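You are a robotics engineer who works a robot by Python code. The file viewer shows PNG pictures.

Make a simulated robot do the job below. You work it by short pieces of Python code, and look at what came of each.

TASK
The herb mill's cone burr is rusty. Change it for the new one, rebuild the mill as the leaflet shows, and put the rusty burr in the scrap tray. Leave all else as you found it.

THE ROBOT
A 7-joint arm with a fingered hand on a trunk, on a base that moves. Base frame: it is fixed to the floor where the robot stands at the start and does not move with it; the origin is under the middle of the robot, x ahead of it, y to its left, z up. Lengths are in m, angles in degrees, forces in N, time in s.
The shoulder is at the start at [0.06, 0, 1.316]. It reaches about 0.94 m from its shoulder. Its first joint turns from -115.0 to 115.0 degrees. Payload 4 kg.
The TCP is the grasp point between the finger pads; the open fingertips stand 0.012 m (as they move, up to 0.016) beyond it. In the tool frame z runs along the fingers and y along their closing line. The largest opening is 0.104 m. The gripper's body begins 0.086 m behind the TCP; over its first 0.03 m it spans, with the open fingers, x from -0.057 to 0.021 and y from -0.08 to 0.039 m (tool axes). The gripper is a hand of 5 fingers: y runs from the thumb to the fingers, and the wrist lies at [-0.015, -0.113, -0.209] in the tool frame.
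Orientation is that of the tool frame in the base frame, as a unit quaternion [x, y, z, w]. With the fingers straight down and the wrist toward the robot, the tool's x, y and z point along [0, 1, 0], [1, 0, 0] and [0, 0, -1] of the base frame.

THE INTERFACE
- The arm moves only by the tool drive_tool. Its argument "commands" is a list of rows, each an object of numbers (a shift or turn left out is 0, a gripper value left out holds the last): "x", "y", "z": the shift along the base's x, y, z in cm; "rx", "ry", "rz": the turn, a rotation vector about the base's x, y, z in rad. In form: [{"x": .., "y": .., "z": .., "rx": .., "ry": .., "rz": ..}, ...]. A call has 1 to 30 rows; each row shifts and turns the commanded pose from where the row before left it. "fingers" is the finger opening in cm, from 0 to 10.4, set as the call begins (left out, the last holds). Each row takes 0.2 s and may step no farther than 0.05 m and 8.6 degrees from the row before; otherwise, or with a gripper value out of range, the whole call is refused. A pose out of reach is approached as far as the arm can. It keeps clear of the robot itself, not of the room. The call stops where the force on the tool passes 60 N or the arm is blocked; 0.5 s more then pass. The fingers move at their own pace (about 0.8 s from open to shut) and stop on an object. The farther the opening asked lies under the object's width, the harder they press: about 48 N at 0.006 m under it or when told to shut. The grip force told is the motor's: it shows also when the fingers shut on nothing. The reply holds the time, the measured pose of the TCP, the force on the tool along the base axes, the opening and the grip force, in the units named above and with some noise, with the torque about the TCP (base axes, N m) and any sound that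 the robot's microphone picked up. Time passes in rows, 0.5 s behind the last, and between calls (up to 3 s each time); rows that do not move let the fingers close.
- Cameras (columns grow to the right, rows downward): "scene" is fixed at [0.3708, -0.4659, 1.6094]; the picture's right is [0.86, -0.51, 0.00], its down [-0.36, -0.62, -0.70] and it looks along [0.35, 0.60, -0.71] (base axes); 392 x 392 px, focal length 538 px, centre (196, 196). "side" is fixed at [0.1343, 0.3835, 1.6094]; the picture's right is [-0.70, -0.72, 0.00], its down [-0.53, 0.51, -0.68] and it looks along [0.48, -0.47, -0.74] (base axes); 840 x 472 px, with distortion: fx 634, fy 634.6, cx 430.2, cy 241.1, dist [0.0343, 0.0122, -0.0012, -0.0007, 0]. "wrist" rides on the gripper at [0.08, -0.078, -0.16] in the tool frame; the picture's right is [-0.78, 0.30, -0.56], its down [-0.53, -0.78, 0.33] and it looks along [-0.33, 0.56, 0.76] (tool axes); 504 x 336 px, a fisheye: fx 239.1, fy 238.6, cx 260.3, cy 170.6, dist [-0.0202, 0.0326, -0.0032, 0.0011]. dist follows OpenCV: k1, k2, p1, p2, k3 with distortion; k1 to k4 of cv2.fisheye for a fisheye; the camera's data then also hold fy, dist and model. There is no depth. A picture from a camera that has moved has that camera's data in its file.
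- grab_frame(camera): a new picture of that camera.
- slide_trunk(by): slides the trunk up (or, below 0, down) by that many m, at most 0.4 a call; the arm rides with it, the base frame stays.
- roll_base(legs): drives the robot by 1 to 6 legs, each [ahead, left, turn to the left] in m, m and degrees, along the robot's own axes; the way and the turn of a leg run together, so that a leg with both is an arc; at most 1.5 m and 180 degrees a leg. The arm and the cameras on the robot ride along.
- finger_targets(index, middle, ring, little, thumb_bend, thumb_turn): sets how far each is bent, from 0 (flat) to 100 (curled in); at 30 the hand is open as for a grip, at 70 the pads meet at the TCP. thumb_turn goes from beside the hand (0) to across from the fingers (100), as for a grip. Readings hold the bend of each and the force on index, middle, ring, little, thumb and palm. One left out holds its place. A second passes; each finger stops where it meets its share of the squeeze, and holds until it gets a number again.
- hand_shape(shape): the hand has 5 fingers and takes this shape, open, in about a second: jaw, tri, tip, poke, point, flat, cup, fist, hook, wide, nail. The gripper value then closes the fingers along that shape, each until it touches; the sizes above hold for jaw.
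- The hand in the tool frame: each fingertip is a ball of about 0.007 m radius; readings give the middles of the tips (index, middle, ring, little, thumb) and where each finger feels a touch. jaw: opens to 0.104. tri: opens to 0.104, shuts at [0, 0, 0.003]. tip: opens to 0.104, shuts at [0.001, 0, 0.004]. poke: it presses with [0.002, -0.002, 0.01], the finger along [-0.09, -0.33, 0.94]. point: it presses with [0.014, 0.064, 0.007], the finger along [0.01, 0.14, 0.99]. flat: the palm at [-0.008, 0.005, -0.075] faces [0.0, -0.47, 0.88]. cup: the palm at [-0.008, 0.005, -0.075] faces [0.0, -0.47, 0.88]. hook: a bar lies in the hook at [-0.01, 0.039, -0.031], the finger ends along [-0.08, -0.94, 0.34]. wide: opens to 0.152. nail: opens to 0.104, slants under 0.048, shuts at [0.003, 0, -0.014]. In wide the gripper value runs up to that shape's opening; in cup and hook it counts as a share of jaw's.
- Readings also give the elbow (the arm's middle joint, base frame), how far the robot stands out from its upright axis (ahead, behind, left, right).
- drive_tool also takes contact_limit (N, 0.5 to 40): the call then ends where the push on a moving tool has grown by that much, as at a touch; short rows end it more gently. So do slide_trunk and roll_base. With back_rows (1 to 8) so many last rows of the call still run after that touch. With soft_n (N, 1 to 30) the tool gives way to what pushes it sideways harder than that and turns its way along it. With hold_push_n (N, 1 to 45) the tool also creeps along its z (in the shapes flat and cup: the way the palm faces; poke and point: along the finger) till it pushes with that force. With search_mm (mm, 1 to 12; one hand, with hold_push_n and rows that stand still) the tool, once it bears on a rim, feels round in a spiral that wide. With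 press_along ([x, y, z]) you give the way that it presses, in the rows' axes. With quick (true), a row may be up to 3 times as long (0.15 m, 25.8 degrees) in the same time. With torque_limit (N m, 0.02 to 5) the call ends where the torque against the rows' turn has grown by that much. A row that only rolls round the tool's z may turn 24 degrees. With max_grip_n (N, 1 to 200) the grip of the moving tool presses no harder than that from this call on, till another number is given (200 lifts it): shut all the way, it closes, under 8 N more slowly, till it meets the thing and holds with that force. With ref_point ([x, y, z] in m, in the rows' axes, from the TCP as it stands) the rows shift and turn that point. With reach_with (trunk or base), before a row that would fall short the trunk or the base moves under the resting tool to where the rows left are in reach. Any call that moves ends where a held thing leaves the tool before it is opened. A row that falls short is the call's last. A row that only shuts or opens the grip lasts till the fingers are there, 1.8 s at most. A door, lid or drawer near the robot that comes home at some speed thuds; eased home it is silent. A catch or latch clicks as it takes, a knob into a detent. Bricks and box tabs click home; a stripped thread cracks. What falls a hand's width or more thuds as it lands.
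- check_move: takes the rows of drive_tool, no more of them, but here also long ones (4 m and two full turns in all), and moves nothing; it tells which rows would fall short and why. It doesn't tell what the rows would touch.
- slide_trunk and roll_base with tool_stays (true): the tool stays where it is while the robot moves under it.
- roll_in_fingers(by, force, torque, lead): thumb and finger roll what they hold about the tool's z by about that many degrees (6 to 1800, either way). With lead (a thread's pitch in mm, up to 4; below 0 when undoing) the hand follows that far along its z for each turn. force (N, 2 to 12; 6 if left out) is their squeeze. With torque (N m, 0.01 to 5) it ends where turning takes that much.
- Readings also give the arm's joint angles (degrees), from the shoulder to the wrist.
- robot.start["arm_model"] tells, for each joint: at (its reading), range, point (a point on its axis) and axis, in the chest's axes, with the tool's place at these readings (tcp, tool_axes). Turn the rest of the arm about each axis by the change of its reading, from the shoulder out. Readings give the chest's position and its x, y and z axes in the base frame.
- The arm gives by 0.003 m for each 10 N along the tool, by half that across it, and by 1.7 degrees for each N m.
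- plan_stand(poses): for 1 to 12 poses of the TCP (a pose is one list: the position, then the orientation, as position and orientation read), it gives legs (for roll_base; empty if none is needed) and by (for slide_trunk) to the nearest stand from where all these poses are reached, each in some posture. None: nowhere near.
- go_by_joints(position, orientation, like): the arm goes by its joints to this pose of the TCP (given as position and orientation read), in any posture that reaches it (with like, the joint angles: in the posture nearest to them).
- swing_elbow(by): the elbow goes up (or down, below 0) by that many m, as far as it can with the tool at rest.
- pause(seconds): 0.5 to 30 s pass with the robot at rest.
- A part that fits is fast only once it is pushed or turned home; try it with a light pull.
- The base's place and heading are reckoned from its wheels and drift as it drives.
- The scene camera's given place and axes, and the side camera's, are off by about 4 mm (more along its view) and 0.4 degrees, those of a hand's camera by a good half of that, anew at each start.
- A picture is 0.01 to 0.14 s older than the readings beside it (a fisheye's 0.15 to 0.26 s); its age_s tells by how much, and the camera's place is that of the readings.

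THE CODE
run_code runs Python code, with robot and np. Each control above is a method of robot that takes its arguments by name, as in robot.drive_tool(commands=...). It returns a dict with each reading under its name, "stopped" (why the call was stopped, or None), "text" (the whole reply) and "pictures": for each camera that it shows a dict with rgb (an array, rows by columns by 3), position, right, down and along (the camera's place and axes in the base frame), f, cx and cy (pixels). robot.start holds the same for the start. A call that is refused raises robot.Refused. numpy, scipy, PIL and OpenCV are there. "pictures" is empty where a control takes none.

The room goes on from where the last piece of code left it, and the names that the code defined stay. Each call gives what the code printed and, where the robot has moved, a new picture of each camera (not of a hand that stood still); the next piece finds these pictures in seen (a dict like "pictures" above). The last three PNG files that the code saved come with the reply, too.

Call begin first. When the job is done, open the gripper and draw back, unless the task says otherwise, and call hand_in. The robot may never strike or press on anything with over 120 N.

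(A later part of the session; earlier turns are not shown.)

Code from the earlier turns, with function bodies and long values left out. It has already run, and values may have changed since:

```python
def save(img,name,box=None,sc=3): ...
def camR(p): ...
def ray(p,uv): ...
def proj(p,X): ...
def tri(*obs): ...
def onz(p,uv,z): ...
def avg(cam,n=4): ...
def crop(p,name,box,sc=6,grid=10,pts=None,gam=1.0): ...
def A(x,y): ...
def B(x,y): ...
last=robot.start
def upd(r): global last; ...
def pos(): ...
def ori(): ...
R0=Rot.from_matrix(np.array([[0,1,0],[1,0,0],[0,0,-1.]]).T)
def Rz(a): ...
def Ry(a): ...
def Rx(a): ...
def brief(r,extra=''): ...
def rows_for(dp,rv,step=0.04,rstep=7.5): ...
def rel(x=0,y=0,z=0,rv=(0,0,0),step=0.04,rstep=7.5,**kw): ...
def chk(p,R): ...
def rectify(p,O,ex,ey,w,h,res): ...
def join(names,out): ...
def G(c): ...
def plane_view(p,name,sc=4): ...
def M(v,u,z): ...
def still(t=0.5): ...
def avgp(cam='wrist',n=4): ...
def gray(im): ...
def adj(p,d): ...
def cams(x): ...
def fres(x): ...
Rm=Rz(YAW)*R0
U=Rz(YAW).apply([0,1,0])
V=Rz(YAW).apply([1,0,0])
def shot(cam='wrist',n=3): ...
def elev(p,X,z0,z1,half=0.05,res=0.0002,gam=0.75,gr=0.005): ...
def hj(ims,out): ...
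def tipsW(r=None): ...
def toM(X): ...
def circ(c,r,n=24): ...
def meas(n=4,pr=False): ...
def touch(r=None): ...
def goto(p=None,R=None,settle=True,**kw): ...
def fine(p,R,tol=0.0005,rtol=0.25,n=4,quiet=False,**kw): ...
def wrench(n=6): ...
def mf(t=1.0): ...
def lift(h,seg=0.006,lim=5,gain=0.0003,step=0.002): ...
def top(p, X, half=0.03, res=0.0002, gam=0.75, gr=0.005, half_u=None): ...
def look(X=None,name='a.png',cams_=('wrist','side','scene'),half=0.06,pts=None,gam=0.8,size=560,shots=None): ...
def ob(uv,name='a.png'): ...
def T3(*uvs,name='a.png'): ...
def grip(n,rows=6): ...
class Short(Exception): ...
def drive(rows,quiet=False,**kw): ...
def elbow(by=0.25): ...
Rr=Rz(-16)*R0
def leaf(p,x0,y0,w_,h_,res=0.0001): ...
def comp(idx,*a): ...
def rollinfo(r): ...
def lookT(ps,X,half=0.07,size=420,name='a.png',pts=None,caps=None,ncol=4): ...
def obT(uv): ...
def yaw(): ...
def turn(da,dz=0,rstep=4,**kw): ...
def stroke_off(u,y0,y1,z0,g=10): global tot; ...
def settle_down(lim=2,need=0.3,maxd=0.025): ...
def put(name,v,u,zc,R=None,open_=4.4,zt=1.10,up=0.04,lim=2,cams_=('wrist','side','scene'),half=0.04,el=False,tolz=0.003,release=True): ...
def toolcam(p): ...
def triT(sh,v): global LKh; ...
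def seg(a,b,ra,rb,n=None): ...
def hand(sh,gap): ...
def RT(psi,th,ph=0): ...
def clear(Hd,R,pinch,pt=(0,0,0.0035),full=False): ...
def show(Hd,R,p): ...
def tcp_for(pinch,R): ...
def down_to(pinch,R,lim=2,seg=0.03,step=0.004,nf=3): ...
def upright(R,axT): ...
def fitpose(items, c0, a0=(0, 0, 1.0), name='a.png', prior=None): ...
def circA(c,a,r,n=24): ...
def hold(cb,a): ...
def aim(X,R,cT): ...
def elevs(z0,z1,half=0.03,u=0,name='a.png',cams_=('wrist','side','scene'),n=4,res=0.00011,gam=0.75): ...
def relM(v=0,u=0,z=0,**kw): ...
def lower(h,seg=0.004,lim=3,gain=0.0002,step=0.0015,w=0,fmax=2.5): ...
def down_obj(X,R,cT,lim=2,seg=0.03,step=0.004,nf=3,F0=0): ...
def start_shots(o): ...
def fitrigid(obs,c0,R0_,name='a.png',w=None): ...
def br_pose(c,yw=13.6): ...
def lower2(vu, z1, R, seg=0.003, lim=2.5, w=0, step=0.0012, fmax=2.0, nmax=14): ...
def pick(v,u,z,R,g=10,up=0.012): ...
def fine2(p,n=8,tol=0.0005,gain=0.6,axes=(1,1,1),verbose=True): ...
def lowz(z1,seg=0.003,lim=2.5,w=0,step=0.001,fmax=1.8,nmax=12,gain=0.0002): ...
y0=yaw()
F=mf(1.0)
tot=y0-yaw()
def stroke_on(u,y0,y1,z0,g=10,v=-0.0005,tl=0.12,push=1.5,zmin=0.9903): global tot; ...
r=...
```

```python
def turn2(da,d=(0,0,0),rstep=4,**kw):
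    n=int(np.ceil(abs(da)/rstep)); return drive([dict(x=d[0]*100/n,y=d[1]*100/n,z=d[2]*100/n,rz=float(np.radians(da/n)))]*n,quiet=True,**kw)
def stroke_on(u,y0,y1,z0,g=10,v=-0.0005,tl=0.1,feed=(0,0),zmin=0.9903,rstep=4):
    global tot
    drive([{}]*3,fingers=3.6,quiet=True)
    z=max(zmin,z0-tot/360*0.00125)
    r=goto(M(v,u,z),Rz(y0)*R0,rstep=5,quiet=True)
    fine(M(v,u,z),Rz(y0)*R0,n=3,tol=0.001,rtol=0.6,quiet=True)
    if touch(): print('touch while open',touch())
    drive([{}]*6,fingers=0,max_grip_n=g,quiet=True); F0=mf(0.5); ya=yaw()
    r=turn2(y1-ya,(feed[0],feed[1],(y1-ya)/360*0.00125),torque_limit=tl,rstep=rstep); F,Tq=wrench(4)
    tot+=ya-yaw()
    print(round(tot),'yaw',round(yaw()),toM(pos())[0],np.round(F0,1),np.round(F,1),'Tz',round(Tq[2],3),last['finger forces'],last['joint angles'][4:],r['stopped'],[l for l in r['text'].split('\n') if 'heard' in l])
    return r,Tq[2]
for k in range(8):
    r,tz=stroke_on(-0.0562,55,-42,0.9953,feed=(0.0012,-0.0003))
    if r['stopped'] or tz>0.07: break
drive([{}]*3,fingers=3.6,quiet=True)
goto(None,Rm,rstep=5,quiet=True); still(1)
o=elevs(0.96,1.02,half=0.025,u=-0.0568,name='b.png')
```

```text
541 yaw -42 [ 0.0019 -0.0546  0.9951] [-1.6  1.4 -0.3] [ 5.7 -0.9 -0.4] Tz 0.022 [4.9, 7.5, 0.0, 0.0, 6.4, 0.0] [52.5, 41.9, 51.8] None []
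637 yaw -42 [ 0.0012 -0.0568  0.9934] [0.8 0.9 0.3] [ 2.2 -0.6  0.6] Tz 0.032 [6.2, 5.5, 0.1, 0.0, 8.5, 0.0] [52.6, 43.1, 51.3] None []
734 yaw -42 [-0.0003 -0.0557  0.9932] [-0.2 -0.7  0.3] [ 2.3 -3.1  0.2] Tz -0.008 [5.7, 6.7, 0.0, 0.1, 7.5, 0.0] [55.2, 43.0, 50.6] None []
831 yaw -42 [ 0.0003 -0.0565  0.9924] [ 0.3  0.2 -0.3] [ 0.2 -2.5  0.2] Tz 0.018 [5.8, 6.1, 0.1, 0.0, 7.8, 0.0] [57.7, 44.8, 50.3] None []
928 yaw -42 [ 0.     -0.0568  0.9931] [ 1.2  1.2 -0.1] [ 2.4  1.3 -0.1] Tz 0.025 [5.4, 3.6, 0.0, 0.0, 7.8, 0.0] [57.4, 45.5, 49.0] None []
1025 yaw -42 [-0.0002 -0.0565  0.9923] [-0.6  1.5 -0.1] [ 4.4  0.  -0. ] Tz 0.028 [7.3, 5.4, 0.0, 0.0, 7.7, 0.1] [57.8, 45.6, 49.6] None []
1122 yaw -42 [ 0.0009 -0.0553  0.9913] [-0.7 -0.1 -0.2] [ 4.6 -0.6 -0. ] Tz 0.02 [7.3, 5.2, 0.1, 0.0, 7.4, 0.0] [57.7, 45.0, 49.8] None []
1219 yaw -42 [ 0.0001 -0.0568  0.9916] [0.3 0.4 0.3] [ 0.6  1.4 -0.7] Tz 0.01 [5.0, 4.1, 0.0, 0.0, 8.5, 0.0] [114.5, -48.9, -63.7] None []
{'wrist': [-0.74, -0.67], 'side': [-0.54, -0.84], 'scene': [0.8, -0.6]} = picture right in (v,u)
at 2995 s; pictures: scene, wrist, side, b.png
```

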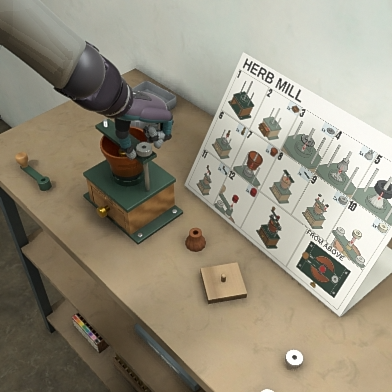

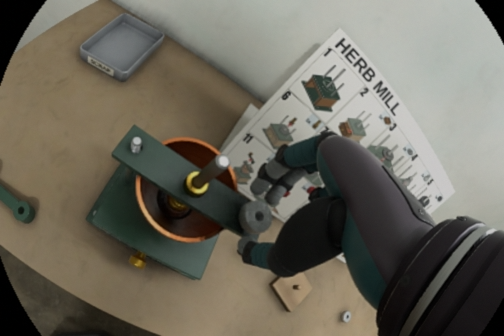

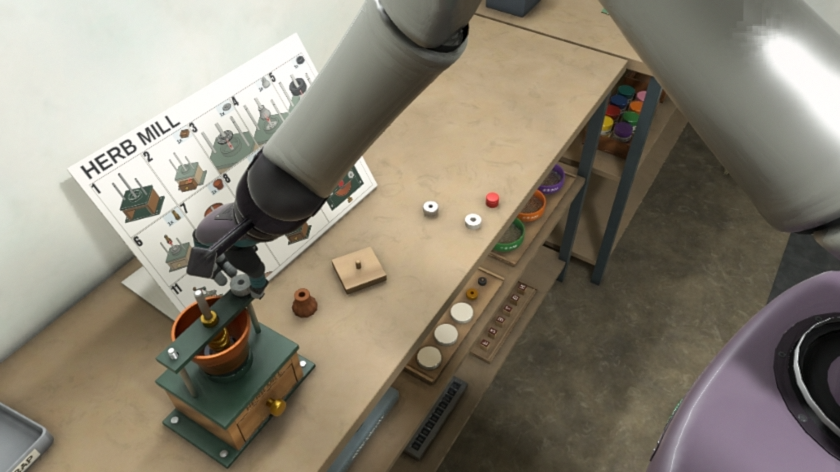

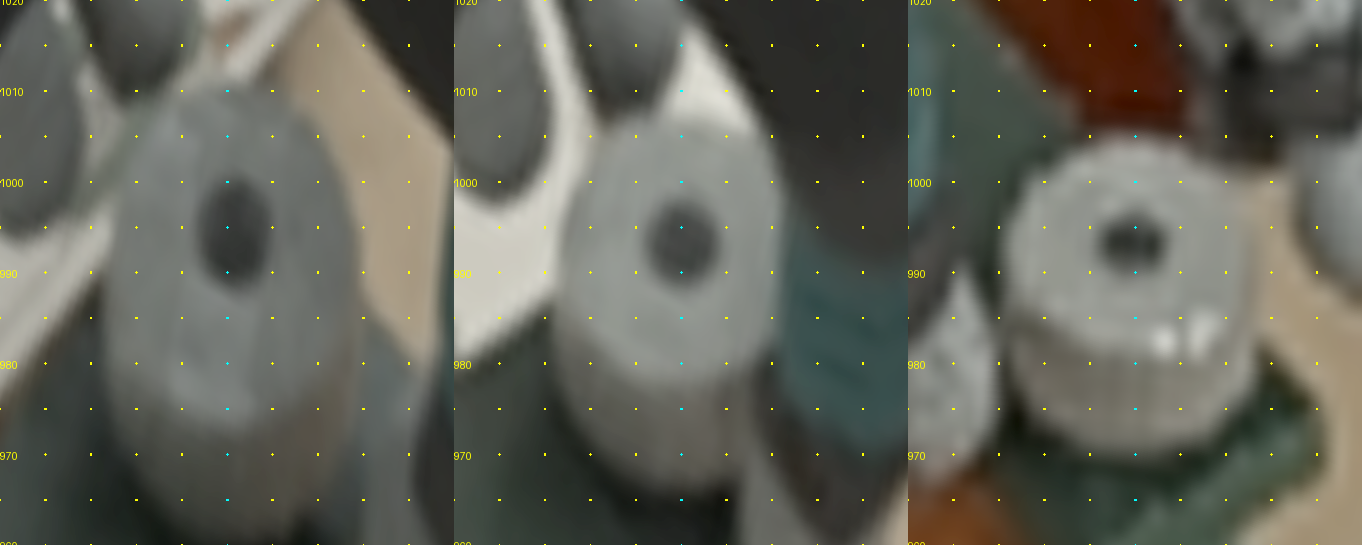

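```python
totR=tot
r=rel(z=0.025,step=0.004,quiet=True,contact_limit=3); print(r['stopped'],touch())
rel(z=0.06,step=0.015,quiet=True)
drive([{}]*3,fingers=4.4,quiet=True)
goto(M(-0.035,-0.15,1.08),Rz(-5)*R0,step=0.02,quiet=True,settle=False)
goto(M(-0.06,-0.4486,1.08),Rr,step=0.025,quiet=True,settle=False); elbow()
goto(M(-0.0347,-0.4486,0.85),Rr,step=0.02,quiet=True)
fine(M(-0.0347,-0.4486,0.845),Rr,n=2); print(last['joint angles'])
o={c:shot(c,4) for c in ('wrist','side','scene')}
hj([top(o[c],M(-0.0347,-0.4486,0.8165),half=0.025,res=0.0001) for c in o],'b.png')
```

```text
None None
elbow [0.3075, -0.1245, 1.5277] [26.6, 52.4, 11.9, 81.2, 149.9, -10.5, -158.8] None
fine M [-0.0343 -0.4481  0.8451] err [0.3 0.6 0.1] ang 0.15 it1 F[0.7, 0.6, -0.1]
[15.7, 85.7, -2.7, 58.5, 133.6, 3.0, -131.9]
at 3016 s; pictures: scene, wrist, side, b.png
```

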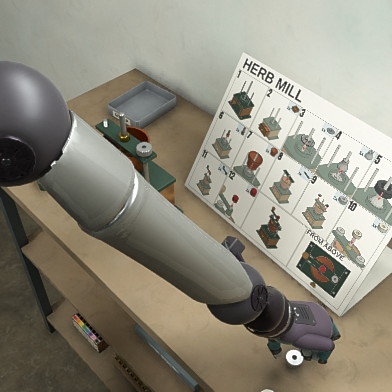

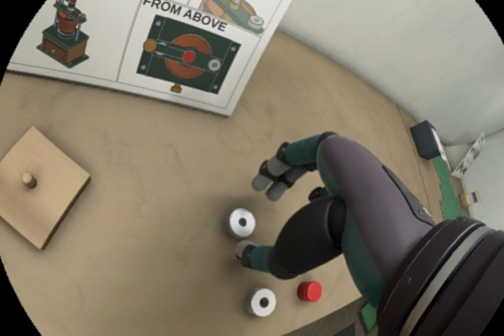

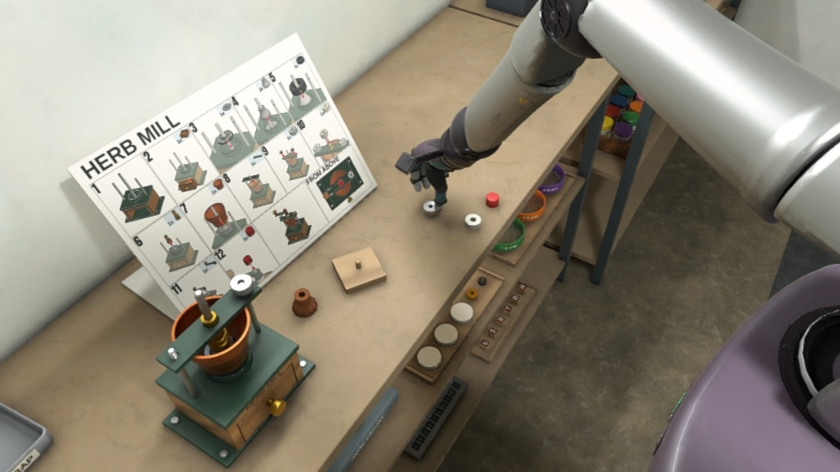

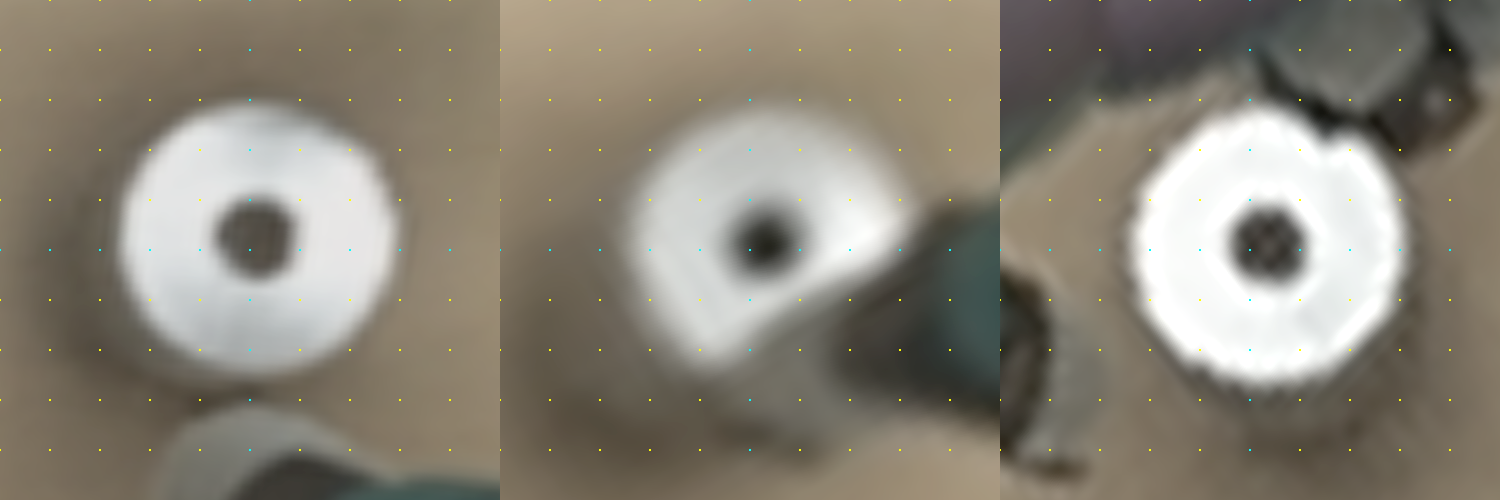

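```python
pick(-0.0334,-0.4498,0.8148,Rr)
o=look(half=0.04,name='a.png',cams_=('wrist','side'))
goto(M(-0.05,-0.45,1.07),None,step=0.02,quiet=True,settle=False); print(last['joint angles'])
goto(M(-0.03,-0.15,1.07),Rz(-5)*R0,step=0.02,quiet=True,settle=False); print(last['joint angles'])
chk(M(0,0.057,1.07),Rz(30)*R0)
```

```text
fine M [-0.0329 -0.4499  0.815 ] err [0.5 0.  0.2] ang 0.15 it3 F[0.2, 0.4, 0.0]
t3032.9 p[0.7177, -0.1827, 0.8148] ypr[-16.1  -0.1  -0.1] F[-0.1, -0.3, 1.0] T[-0.02, 0.02, -0.02] gap 0.0185 g7.4 ff[2.8, 4.9, 0.0, 0.1, 7.3, 0.1]  
touch: [[0.0058, 0.0107, 0.0038], [-0.0057, 0.0102, 0.0037], -, -, [0.0012, -0.014, 0.0027]] [[0.0092, 0.0146, 0.0035], [-0.0085, 0.0147, 0.0041], [0.0007, -0.0201, 0.0034]] meanF [-0.54 -0.14  0.51] M [-0.0333 -0.4497  0.8148]
[-0.0335 -0.4496  0.8186] [-0.25 -0.12 -0.37] [1.8, 5.0, 0.1, 0.1, 6.7, 0.1] 0.02 []
[-0.034  -0.4506  0.8265] [ 0.02  0.1  -0.38] [3.2, 6.5, 0.0, 0.0, 9.2, 0.0] 0.0179 []
touch: [[0.0053, 0.0109, 0.0037], [-0.0067, 0.0094, 0.0037], -, -, [-0.0005, -0.0137, 0.0033]]
[30.2, 55.8, 18.7, 78.7, 130.6, -13.1, -143.6]
[-21.4, 46.5, -11.8, 95.6, 126.9, -4.6, -107.1]
every row is in reach
fingertips at the last pose, as now bent (base frame): [[0.636, 0.333, 1.066], [0.644, 0.317, 1.066], [0.636, 0.294, 1.135], [0.641, 0.283, 1.141], [0.611, 0.308, 1.067]]
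at 3046 s; pictures: scene, wrist, side, a.png
```

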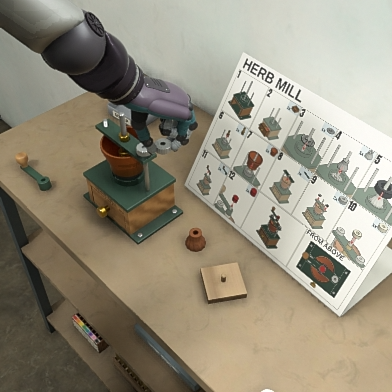

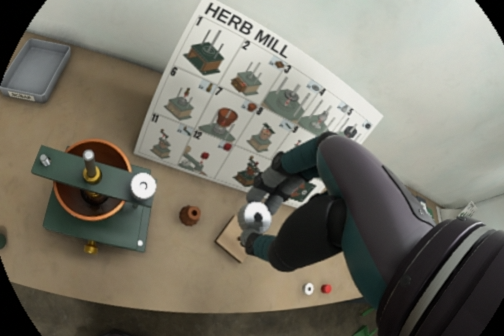

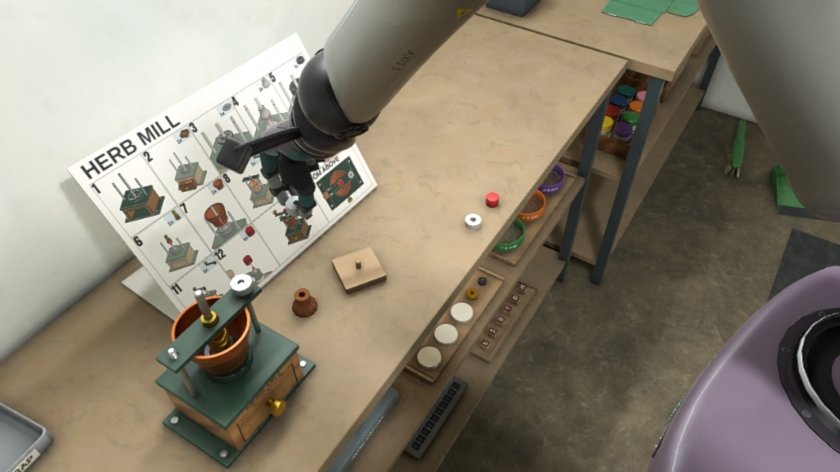

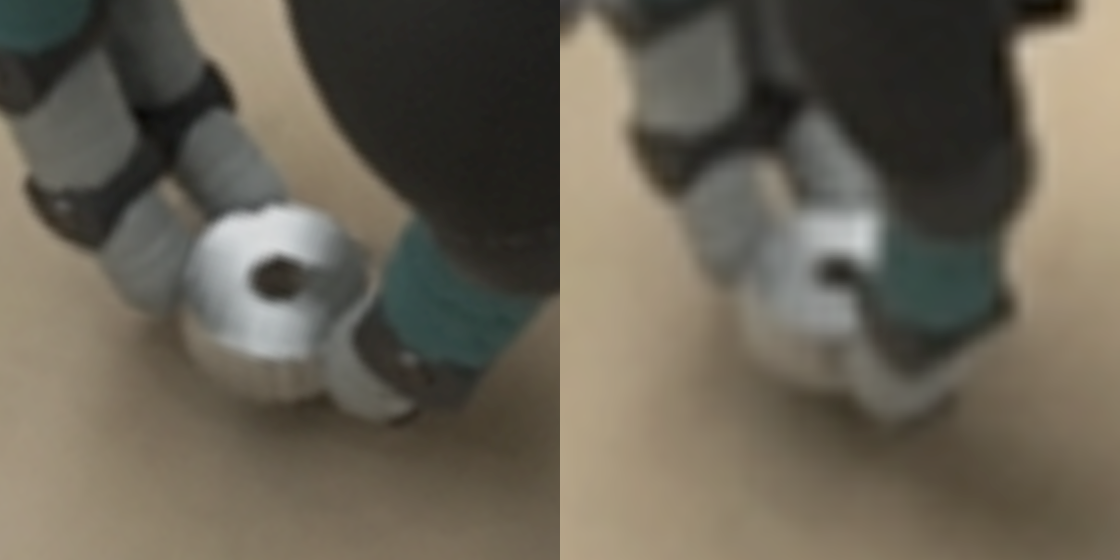

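```python
goto(M(0,0.057,1.07),Rz(25)*R0,step=0.02,quiet=True,settle=False); print(last['joint angles'])
RL=Rz(65)*R0
chk(M(0,0.057,1.07),RL)
goto(M(0.0003,0.057,1.07),RL,rstep=4,quiet=True); print(last['joint angles'],last['elbow'])
goto(M(0.0003,0.057,1.015),RL,step=0.005,quiet=True,contact_limit=3)
fine(M(0.0003,0.057,1.009),RL,n=3,contact_limit=2); print(touch(),last['joint angles'])
o=elevs(0.96,1.02,half=0.025,u=0.0568,name='b.png'); print(toM(pos())[0])
```

```text
[-22.6, 52.0, 10.2, 83.6, 127.0, -11.3, -129.1]
would fall short: row 1 (row 1: joint 7 at its end (1 is at the shoulder); short by 0.001 m and 11.0 degrees; another posture of the arm reaches the last pose; with reach_with the robot looks for a place from which the rows are in reach)
fingertips at the last pose, as now bent (base frame): [[0.626, 0.334, 1.065], [0.642, 0.326, 1.065], [0.649, 0.302, 1.134], [0.659, 0.297, 1.14], [0.62, 0.299, 1.065]]
t3052.8 p[0.6277, 0.3171, 1.0682] ypr[54.6 -0.3  0.3] F[-0.8, -0.2, -1.2] T[0.0, 0.03, -0.01] gap 0.0178 g7.3 ff[2.8, 5.4, 0.0, 0.1, 6.9, 0.0]  
   >> out of reach, approached as far as the arm can: row 9 (row 9: joint 7 at its end (1 is at the shoulder); short by 0.001 m and 4.0 degrees)
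[15.2, 85.3, 78.8, 78.3, 90.0, -42.7, -169.2]
Traceback (most recent call last):
  File "code125", line 4, in <module>
    goto(M(0.0003,0.057,1.07),RL,rstep=4,quiet=True); print(last['joint angles'],last['elbow'])
    ~~~~^^^^^^^^^^^^^^^^^^^^^^^^^^^^^^^^^^^^^^^^^^^^
  File "code19", line 5, in goto
    return _goto(p,R,**kw)
  File "code4", line 29, in goto
    return drive(rows_for(dp,rv,step,rstep),**kw)
  File "code26", line 6, in drive
    if 'out of reach' in r['text']: brief(r); print(r['joint angles']); raise Short()
                                                                        ^^^^^^^^^^^^^
Short
at 3053 s; pictures: scene, wrist, side
```

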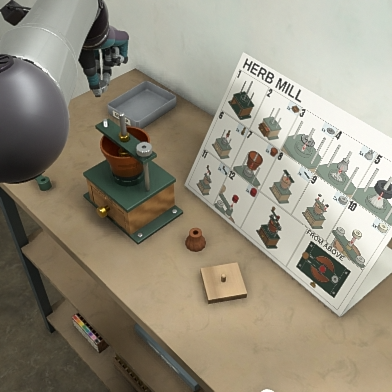

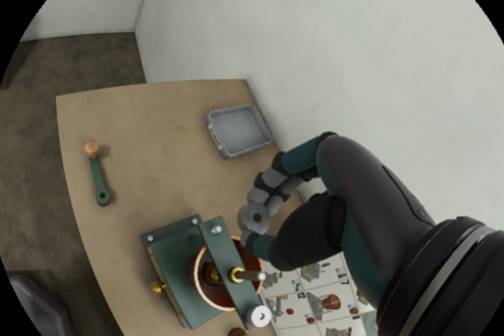

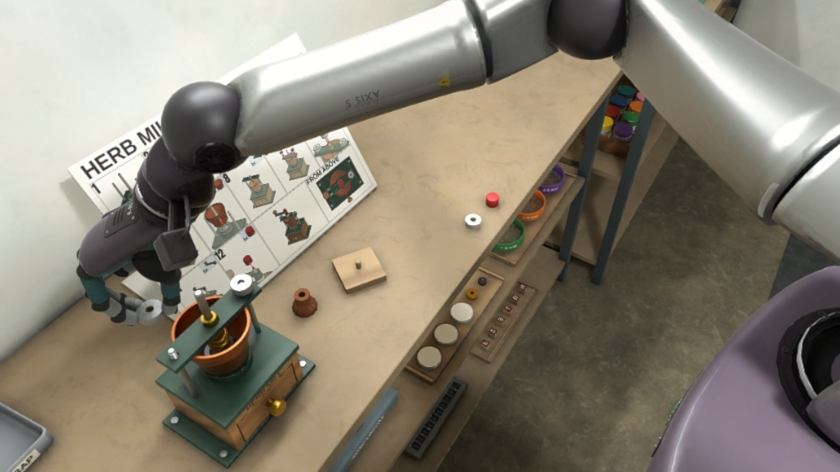

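```python
goto(M(-0.02,0.057,1.15),Rz(20)*R0,rstep=4,step=0.015,quiet=True,settle=False); still(1); print(last['joint angles'],last['elbow'])
r=upd(robot.go_by_joints(position=list(M(-0.02,0.057,1.15)),orientation=list((Rz(20)*R0).as_quat()),like=[-40,50,-15,88,45,8,-30])); print(r['stopped'],r['joint angles'],r['elbow'],touch())
chk(M(0.0003,0.057,1.07),RL)
```

```text
[11.4, 69.3, 76.2, 87.9, 76.6, -57.7, -114.8] [0.3826, -0.0676, 1.4378]
Traceback (most recent call last):
  File "code126", line 2, in <module>
    r=upd(robot.go_by_joints(position=list(M(-0.02,0.057,1.15)),orientation=list((Rz(20)*R0).as_quat()),like=[-40,50,-15,88,45,8,-30])); print(r['stopped'],r['joint angles'],r['elbow'],touch())
          ~~~~~~~~~~~~~~~~~~^^^^^^^^^^^^^^^^^^^^^^^^^^^^^^^^^^^^^^^^^^^^^^^^^^^^^^^^^^^^^^^^^^^^^^^^^^^^^^^^^^^^^^^^^^^^^^^^^^^^^^^^^^
Refused: it found no way there; nothing moved
at 3056 s; pictures: scene, wrist, side
```

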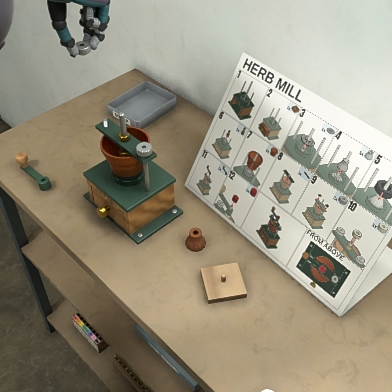

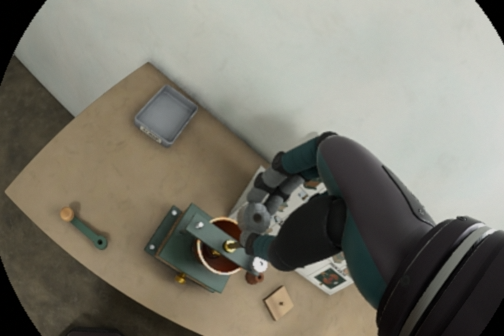

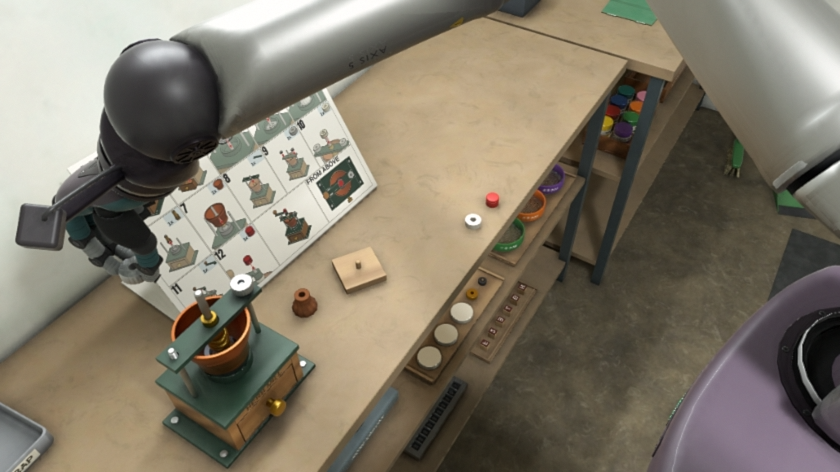

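```python
elbow()
goto(M(-0.02,0.03,1.12),Rz(14)*R0,rstep=4,step=0.015,quiet=True,settle=False); still(1); print(last['joint angles'],last['elbow'])
for like in ([-41,48,-22,88,45,12,-26],None):
    try:
        ja=last['joint angles']
        lk=like or list(ja[:4])+[ja[4]-80,ja[5],ja[6]+80]
        r=upd(robot.go_by_joints(position=[float(x) for x in M(-0.02,0.03,1.12)],orientation=[float(x) for x in (Rz(14)*R0).as_quat()],like=lk)); print(r['stopped'],r['joint angles'],r['elbow'],touch()); break
    except robot.Refused as e: print('refused',e)
chk(M(0.0003,0.057,1.07),RL)
```

```text
elbow [0.2855, 0.0658, 1.5761] [-16.7, 42.1, 20.9, 87.6, 124.1, -22.8, -125.5] None
[-22.5, 43.0, 9.9, 90.3, 121.1, -18.1, -114.0] [0.28, 0.0899, 1.5702]
refused it found no way there; nothing moved
refused it found no way there; nothing moved
would fall short: row 1 (row 1: joint 7 at its end (1 is at the shoulder); short by 0.013 m and 10.0 degrees; another posture of the arm reaches the last pose; with reach_with the robot looks for a place from which the rows are in reach)
fingertips at the last pose, as now bent (base frame): [[0.627, 0.336, 1.064], [0.642, 0.326, 1.064], [0.649, 0.303, 1.133], [0.66, 0.297, 1.139], [0.62, 0.3, 1.065]]
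at 3060 s; pictures: scene, wrist, side
```

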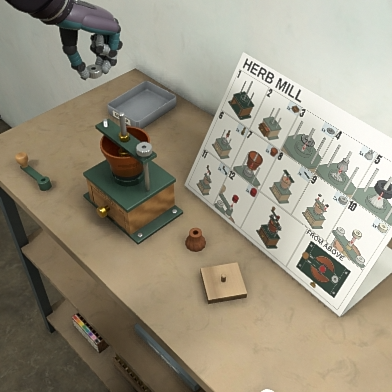

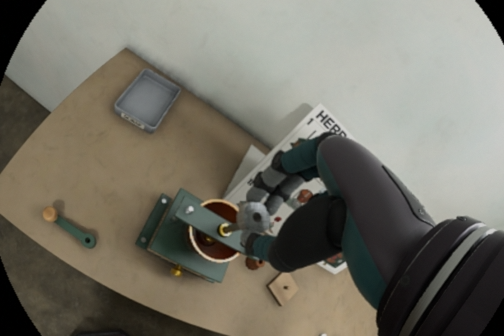

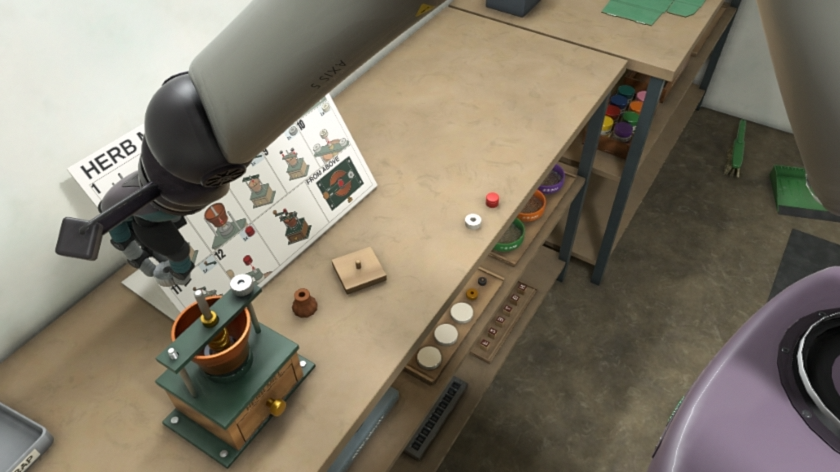

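```python
def ja(): print(toM(pos())[0],round(yaw()),last['joint angles'],last['elbow'])
goto(M(-0.09,-0.25,1.12),Rz(-25)*R0,rstep=4,step=0.02,quiet=True,settle=False); ja()
goto(M(-0.10,-0.30,1.0),Rz(-25)*R0,rstep=4,step=0.02,quiet=True,settle=False); ja()
elbow()
```

```text
[-0.0911 -0.2505  1.1171] -25 [-12.2, 36.3, -10.7, 104.2, 121.3, -13.0, -94.8] [0.2637, 0.0447, 1.5971]
[-0.0973 -0.2986  1.0004] -25 [-27.7, 61.8, -39.1, 100.6, 127.8, 12.5, -84.1] [0.3339, 0.1422, 1.4804]
elbow [0.3367, 0.1142, 1.4986] [-22.0, 58.7, -31.3, 100.6, 147.7, 8.6, -109.1] None
at 3068 s; pictures: scene, wrist, side
```

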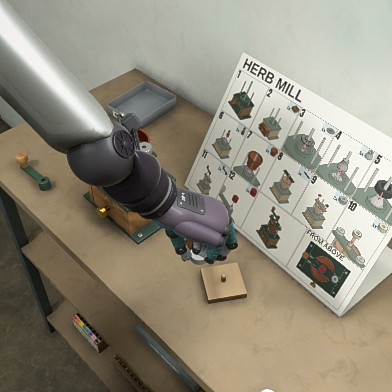

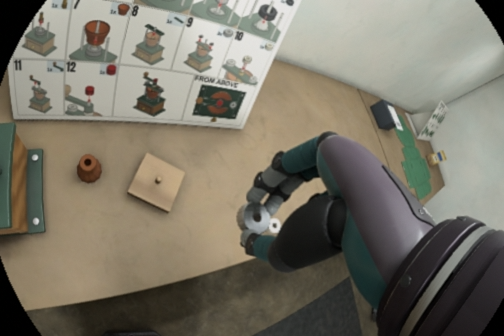

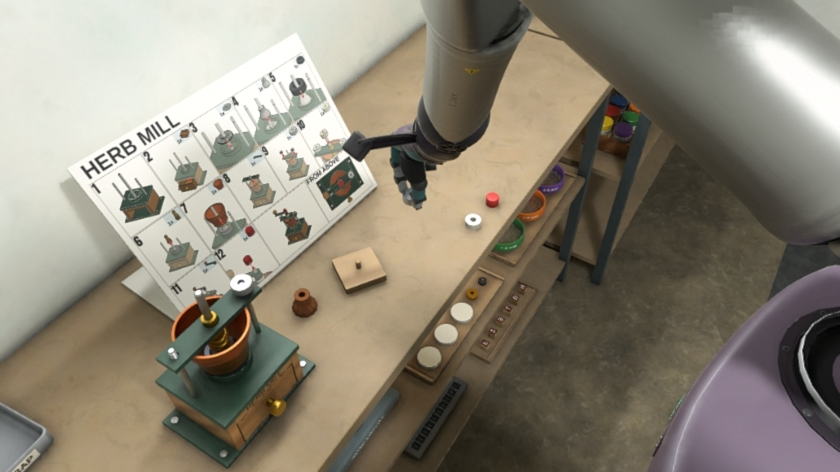

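```python
goto(M(-0.11,-0.32,0.91),Rz(-25)*R0,rstep=4,step=0.015,quiet=True,settle=False); ja()
elbow()
for y in (-15,-5,5,15,25):
    goto(M(-0.11,-0.32,0.91),Rz(y)*R0,rstep=3,quiet=True,settle=False); ja()
    if last['joint angles'][6]<-150: break
```

```text
[-0.1119 -0.3229  0.9106] -25 [-25.0, 76.9, -39.3, 95.8, 149.6, 21.0, -99.1] [0.3699, 0.144, 1.3957]
elbow [0.3805, 0.1004, 1.4226] [-17.3, 72.3, -29.1, 95.6, 165.9, 17.6, -124.8] None
[-0.1094 -0.3195  0.9124] -15 [-16.3, 72.6, -30.6, 95.3, 150.7, 23.5, -118.9] [0.3814, 0.0962, 1.42]
[-0.1089 -0.3201  0.9093] -5 [-12.3, 72.1, -29.1, 95.1, 143.0, 29.6, -123.2] [0.3875, 0.0695, 1.4222]
[-0.1112 -0.3201  0.9082] 5 [-9.3, 72.2, -28.8, 94.1, 134.1, 34.9, -126.1] [0.3878, 0.0535, 1.4222]
[-0.109  -0.3195  0.9106] 15 [-6.5, 72.3, -28.6, 91.6, 123.8, 39.5, -126.9] [0.3931, 0.0363, 1.4211]
[-0.1098 -0.3196  0.9108] 25 [-4.1, 73.5, -29.1, 88.8, 116.3, 45.4, -129.5] [0.3967, 0.0252, 1.4132]
at 3079 s; pictures: scene, wrist, side
```

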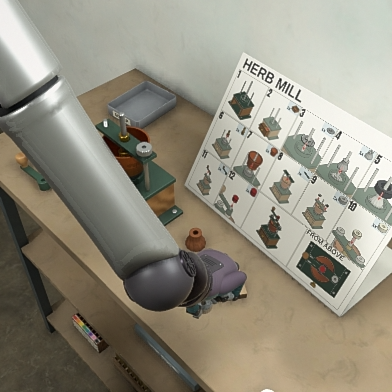

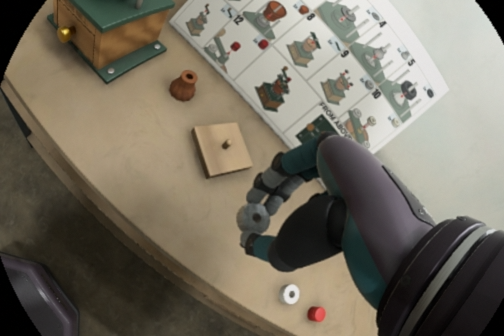

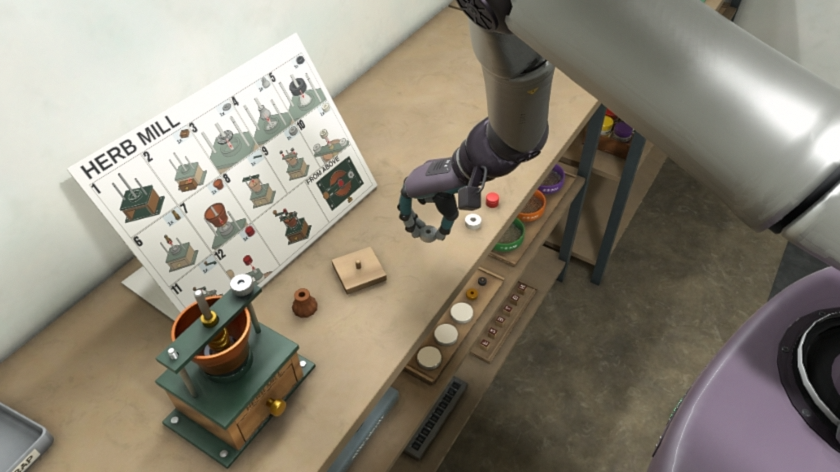

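```python
goto(M(-0.11,-0.32,1.08),Rz(35)*R0,rstep=3,step=0.015,quiet=True,settle=False); ja()
goto(M(-0.06,-0.12,1.09),Rz(50)*R0,rstep=3,step=0.02,quiet=True,settle=False); ja()
goto(M(0.0003,0.057,1.08),RL,rstep=3,step=0.02,quiet=True,settle=False); ja()
chk(M(0.0003,0.057,1.0),Rz(104)*R0); chk(M(0.0003,0.057,1.0),Rz(24)*R0)
goto(M(0.0003,0.057,1.015),RL,step=0.005,quiet=True,contact_limit=3)
fine(M(0.0003,0.057,1.009),RL,n=3,contact_limit=2); print(touch(),last['joint angles'])
o=elevs(0.96,1.02,half=0.025,u=0.0568,name='b.png'); print(toM(pos())[0])
```

```text
[-0.1102 -0.3208  1.0818] 35 [-7.6, 52.3, -37.6, 93.8, 88.9, 53.4, -114.0] [0.336, 0.0367, 1.5316]
[-0.0596 -0.1228  1.0897] 50 [-26.9, 49.1, -32.4, 94.3, 86.8, 45.7, -108.6] [0.2955, 0.1212, 1.5435]
[0.0013 0.0596 1.0758] 65 [-38.9, 58.7, -28.6, 74.7, 79.3, 44.5, -94.1] [0.2923, 0.1898, 1.496]
every row is in reach
fingertips at the last pose, as now bent (base frame): [[0.614, 0.33, 0.998], [0.631, 0.333, 0.998], [0.652, 0.32, 1.067], [0.664, 0.322, 1.073], [0.633, 0.298, 0.999]]
every row is in reach
fingertips at the last pose, as now bent (base frame): [[0.637, 0.332, 0.998], [0.643, 0.316, 0.998], [0.633, 0.293, 1.067], [0.637, 0.281, 1.073], [0.609, 0.308, 0.999]]
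fine M [0.0007 0.0565 1.0072] err [ 0.5 -0.4 -1.8] ang 0.07 it2 F[0.7, 0.1, -0.5]
touch: [[0.0063, 0.0119, 0.0043], [-0.0076, 0.0096, 0.0041], -, -, [-0.0005, -0.0141, 0.0029]] [-36.1, 66.2, -24.7, 72.3, 84.6, 41.0, -101.1]
{'wrist': [0.08, -1.0], 'side': [-0.37, -0.93], 'scene': [0.85, -0.53]} = picture right in (v,u)
[0.0007 0.0565 1.0072]
at 3099 s; pictures: scene, wrist, side, b.png
```

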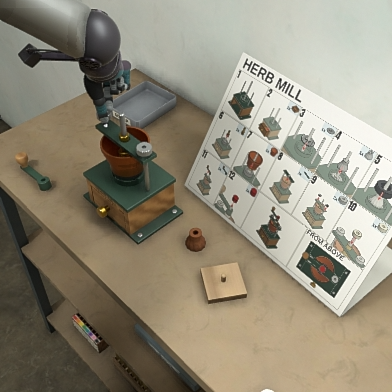

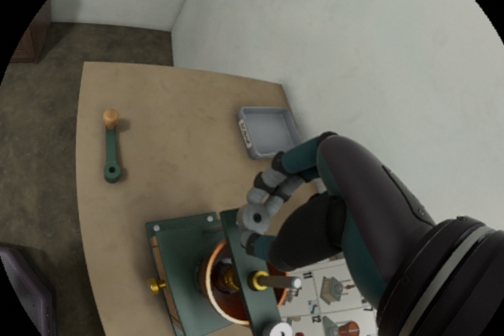

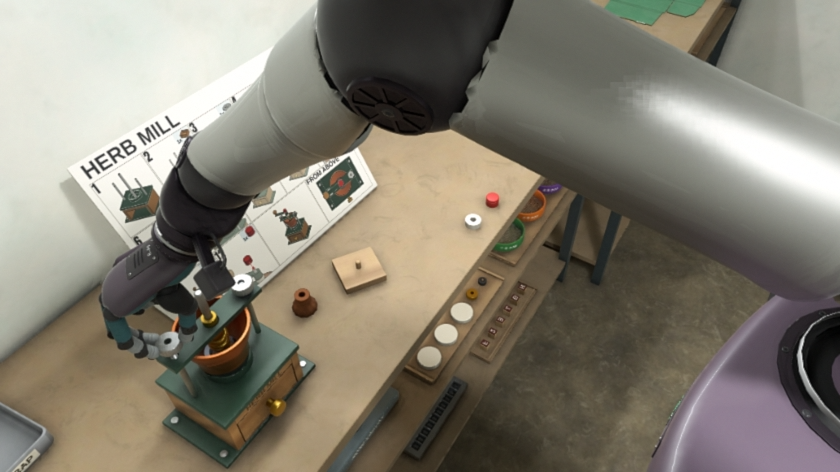

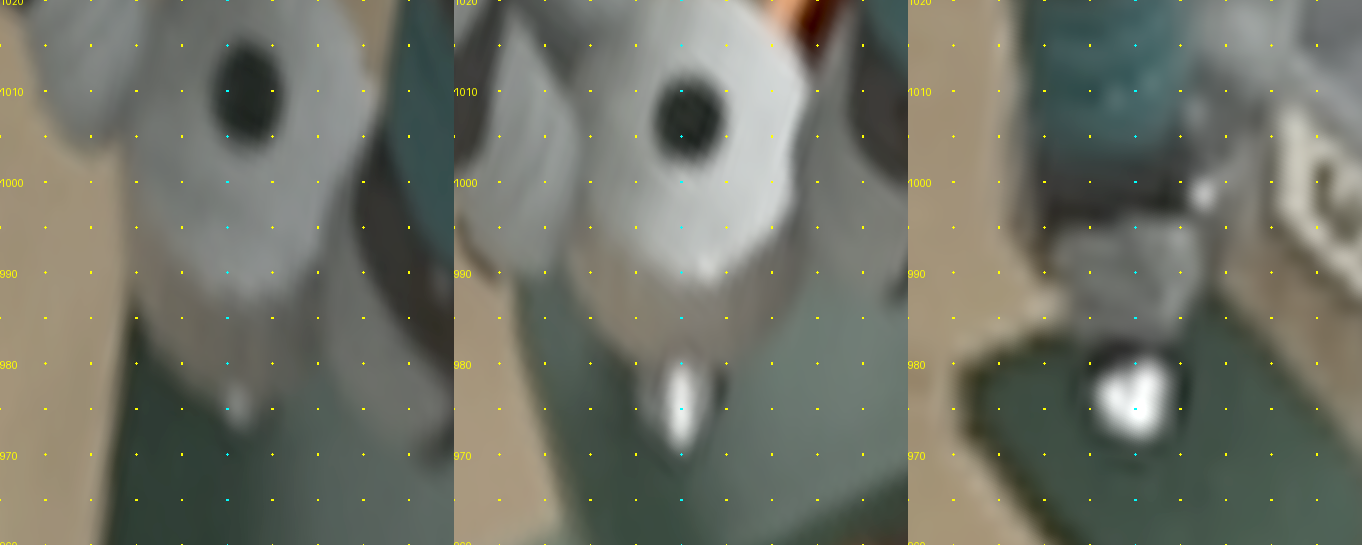

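```python
fine2(M(0.0018,0.0576,1.0063),n=7)
o=elevs(0.96,1.02,half=0.025,u=0.0568,name='a.png'); print(toM(pos())[0])
print(lowz(0.9955,w=0.45,seg=0.004,nmax=4),touch())
o=elevs(0.96,1.02,half=0.025,u=0.0568,name='b.png'); print(toM(pos())[0])
```

```text
err vuz [-1.1 -1.1  0.9]
  err vuz [-1.8  0.6  2.3]
  err vuz [ 1.1 -0.8  0.4]
  err vuz [-0.1  0.8 -0.9]
  err vuz [-1.  -0.6 -1.1]
  err vuz [ 0.9 -0.   0.7]
  err vuz [-0.2 -0.1  0.1]
{'wrist': [0.06, -1.0], 'side': [-0.37, -0.93], 'scene': [0.85, -0.53]} = picture right in (v,u)
[0.0016 0.0575 1.0064]
[0.0028 0.0567 1.0027] Fvuz [-0.17  0.47  0.18] [-0.01, 0.04, 0.01] [2.9, 5.7, 0.0, 0.0, 7.2, 0.1]  []
[0.0044 0.0568 0.9969] Fvuz [-1.31  0.82  0.4 ] [0.0, 0.03, -0.02] [2.6, 5.3, 0.0, 0.0, 7.4, 0.1]  []
t3122.2 p[0.6295, 0.3174, 0.9969] ypr[64.9 -0.1  0. ] F[-1.5, 1.1, -1.9] T[0.02, -0.02, -0.01] gap 0.0183 g9.2 ff[3.6, 5.4, 0.0, 0.1, 8.9, 0.0] STOP:stopped in row 1: the force on the tool changed by as much as was asked; the commanded pose now lies on the row's line, as far along as the tool got 
[0.0022 0.057  0.9969] Fvuz [-1.83  0.52 -0.97] [-0.01, -0.03, 0.01] [4.3, 5.6, 0.0, 0.0, 9.6, 0.0] STOP []
t3124.8 p[0.629, 0.3169, 0.9968] ypr[64.9  0.   0. ] F[-0.4, 0.9, 1.9] T[0.04, 0.01, 0.02] gap 0.0173 g7.6 ff[3.8, 5.6, 0.0, 0.1, 6.8, 0.0] STOP:stopped in row 2: the force on the tool changed by as much as was asked; the commanded pose now lies on the row's line, as far along as the tool got 
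[0.0019 0.0565 0.9964] Fvuz [1.84 0.81 2.35] [0.02, -0.05, 0.02] [4.7, 8.0, 0.0, 0.0, 9.6, 0.0] STOP []
False touch: [[0.0073, 0.0111, 0.0039], [-0.0056, 0.0096, 0.0038], -, -, [0.0003, -0.0138, 0.0034]]
{'wrist': [0.06, -1.0], 'side': [-0.37, -0.93], 'scene': [0.85, -0.53]} = picture right in (v,u)
[0.0019 0.0565 0.9964]
at 3126 s; pictures: scene, wrist, side, a.png, b.png
```

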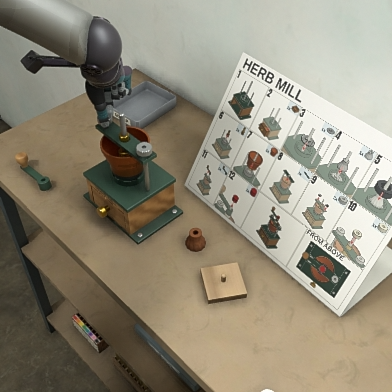

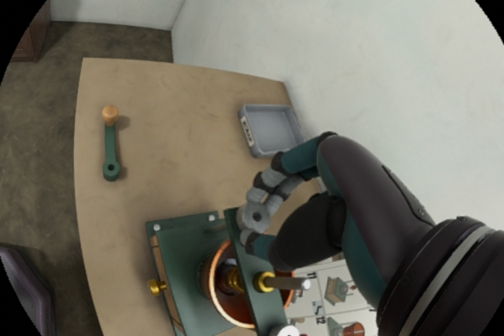

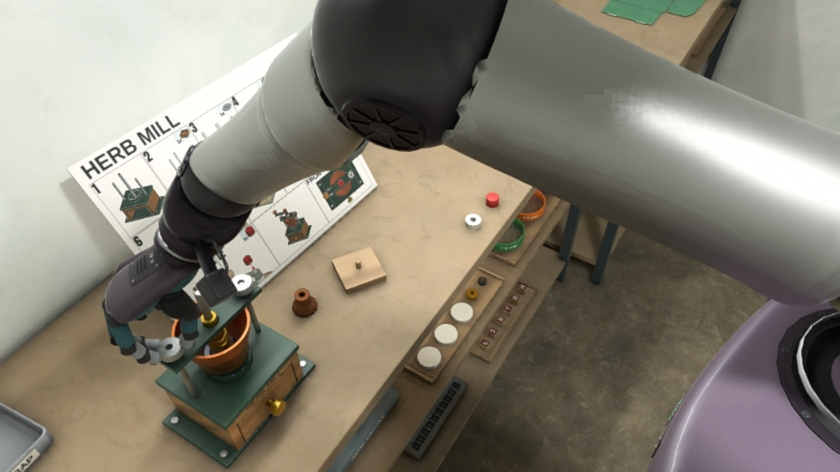

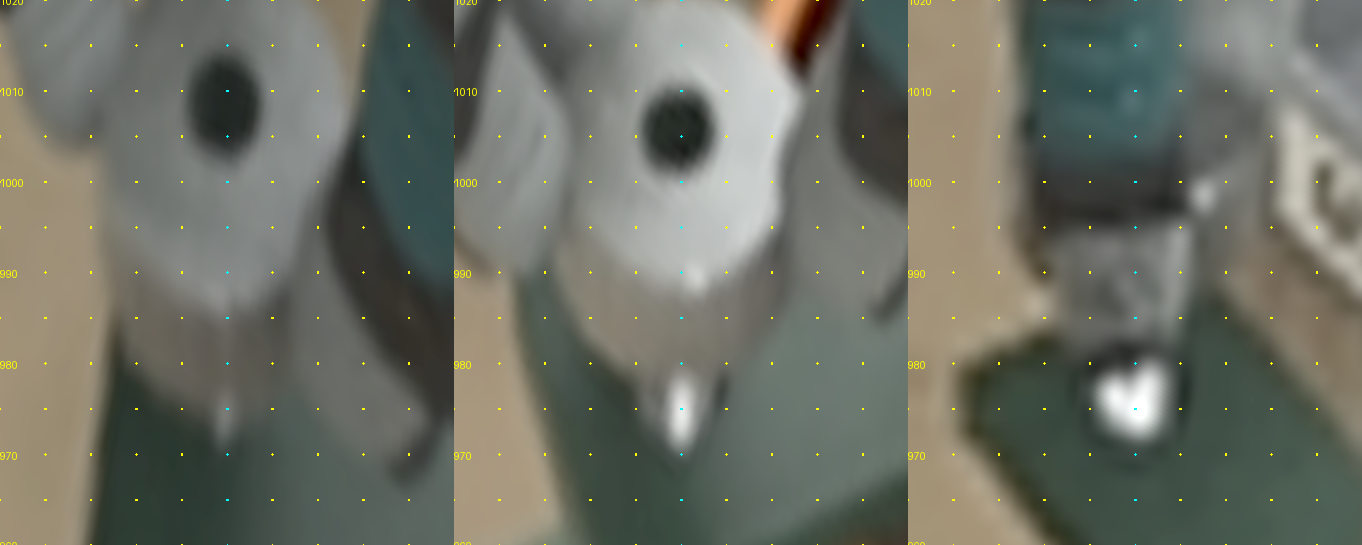

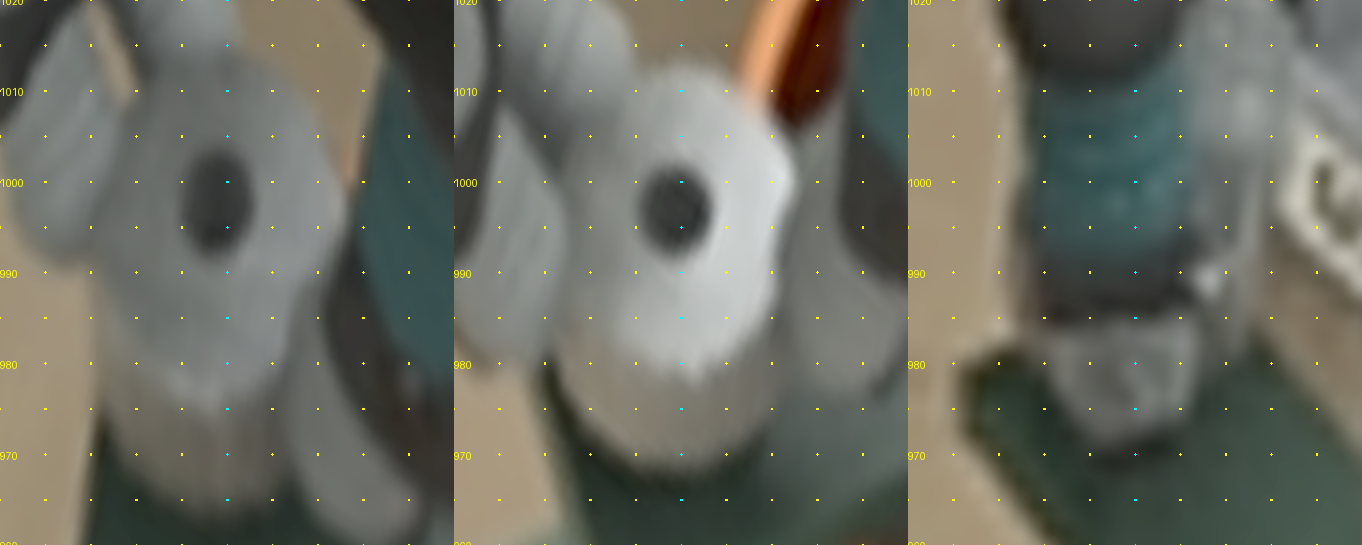

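```python
y0=yaw()
r=turn(-38,0,torque_limit=0.15,hold_push_n=2); F,Tq=wrench(3); tot=y0-yaw(); print(tot,toM(pos())[0],F,Tq,r['stopped'])
for k in range(7):
    r,tz=stroke_on(0.0572,102,26,0.9955,v=0.0008)
    if r['stopped'] or tz>0.07: break
drive([{}]*3,fingers=3.6,quiet=True)
goto(None,RL,rstep=5,quiet=True); still(1)
o=elevs(0.96,1.02,half=0.025,u=0.0568,name='b.png')
```

```text
38.01837137663205 [0.002  0.0569 0.9968] [ 0.7333 -0.2     2.5333] [ 0.0233 -0.0167  0.0033] None
114 yaw 26 [0.0002 0.0573 0.9946] [0.  0.1 0.1] [-1.9 -0.2 -0.1] Tz 0.048 [6.3, 3.3, 0.0, 0.0, 8.8, 0.0] [95.6, 12.6, -76.8] None []
190 yaw 26 [-0.0001  0.0578  0.9943] [-1.3 -0.3  0.1] [-1.5  0.6  0.6] Tz 0.03 [5.8, 4.1, 0.0, 0.0, 9.4, 0.0] [93.2, 13.0, -74.2] None []
265 yaw 26 [0.0009 0.0563 0.9973] [-0.5  0.5 -0.2] [-2.7 -2.2  0. ] Tz 0.045 [5.5, 3.9, 0.0, 0.1, 10.1, 0.0] [93.5, 12.2, -74.9] None []
341 yaw 26 [0.0003 0.0563 0.9956] [-0.3 -0.2  0.1] [-1.4  0.2 -0.1] Tz 0.03 [5.2, 3.6, 0.1, 0.1, 9.6, 0.1] [94.3, 11.8, -76.2] None []
417 yaw 26 [0.0004 0.0568 0.9929] [ 0.5 -1.4  0. ] [-1.  -3.4  0. ] Tz 0.018 [4.7, 4.8, 0.0, 0.0, 9.7, 0.1] [95.0, 11.7, -77.0] None []
493 yaw 26 [0.0014 0.055  0.994 ] [ 0.3 -0.4  0.2] [-0.8 -2.9 -0.1] Tz 0.0 [4.8, 3.7, 0.0, 0.1, 8.7, 0.0] [95.7, 10.9, -78.8] None []
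570 yaw 26 [-0.0014  0.0562  0.9943] [ 0.4 -0.3  0.2] [3.8 2.  0.1] Tz 0.0 [6.1, 5.6, 0.1, 0.0, 6.9, 0.0] [90.4, 11.6, -72.0] None []
{'wrist': [0.1, -1.0], 'side': [-0.37, -0.93], 'scene': [0.85, -0.53]} = picture right in (v,u)
at 3285 s; pictures: scene, wrist, side, b.png
```

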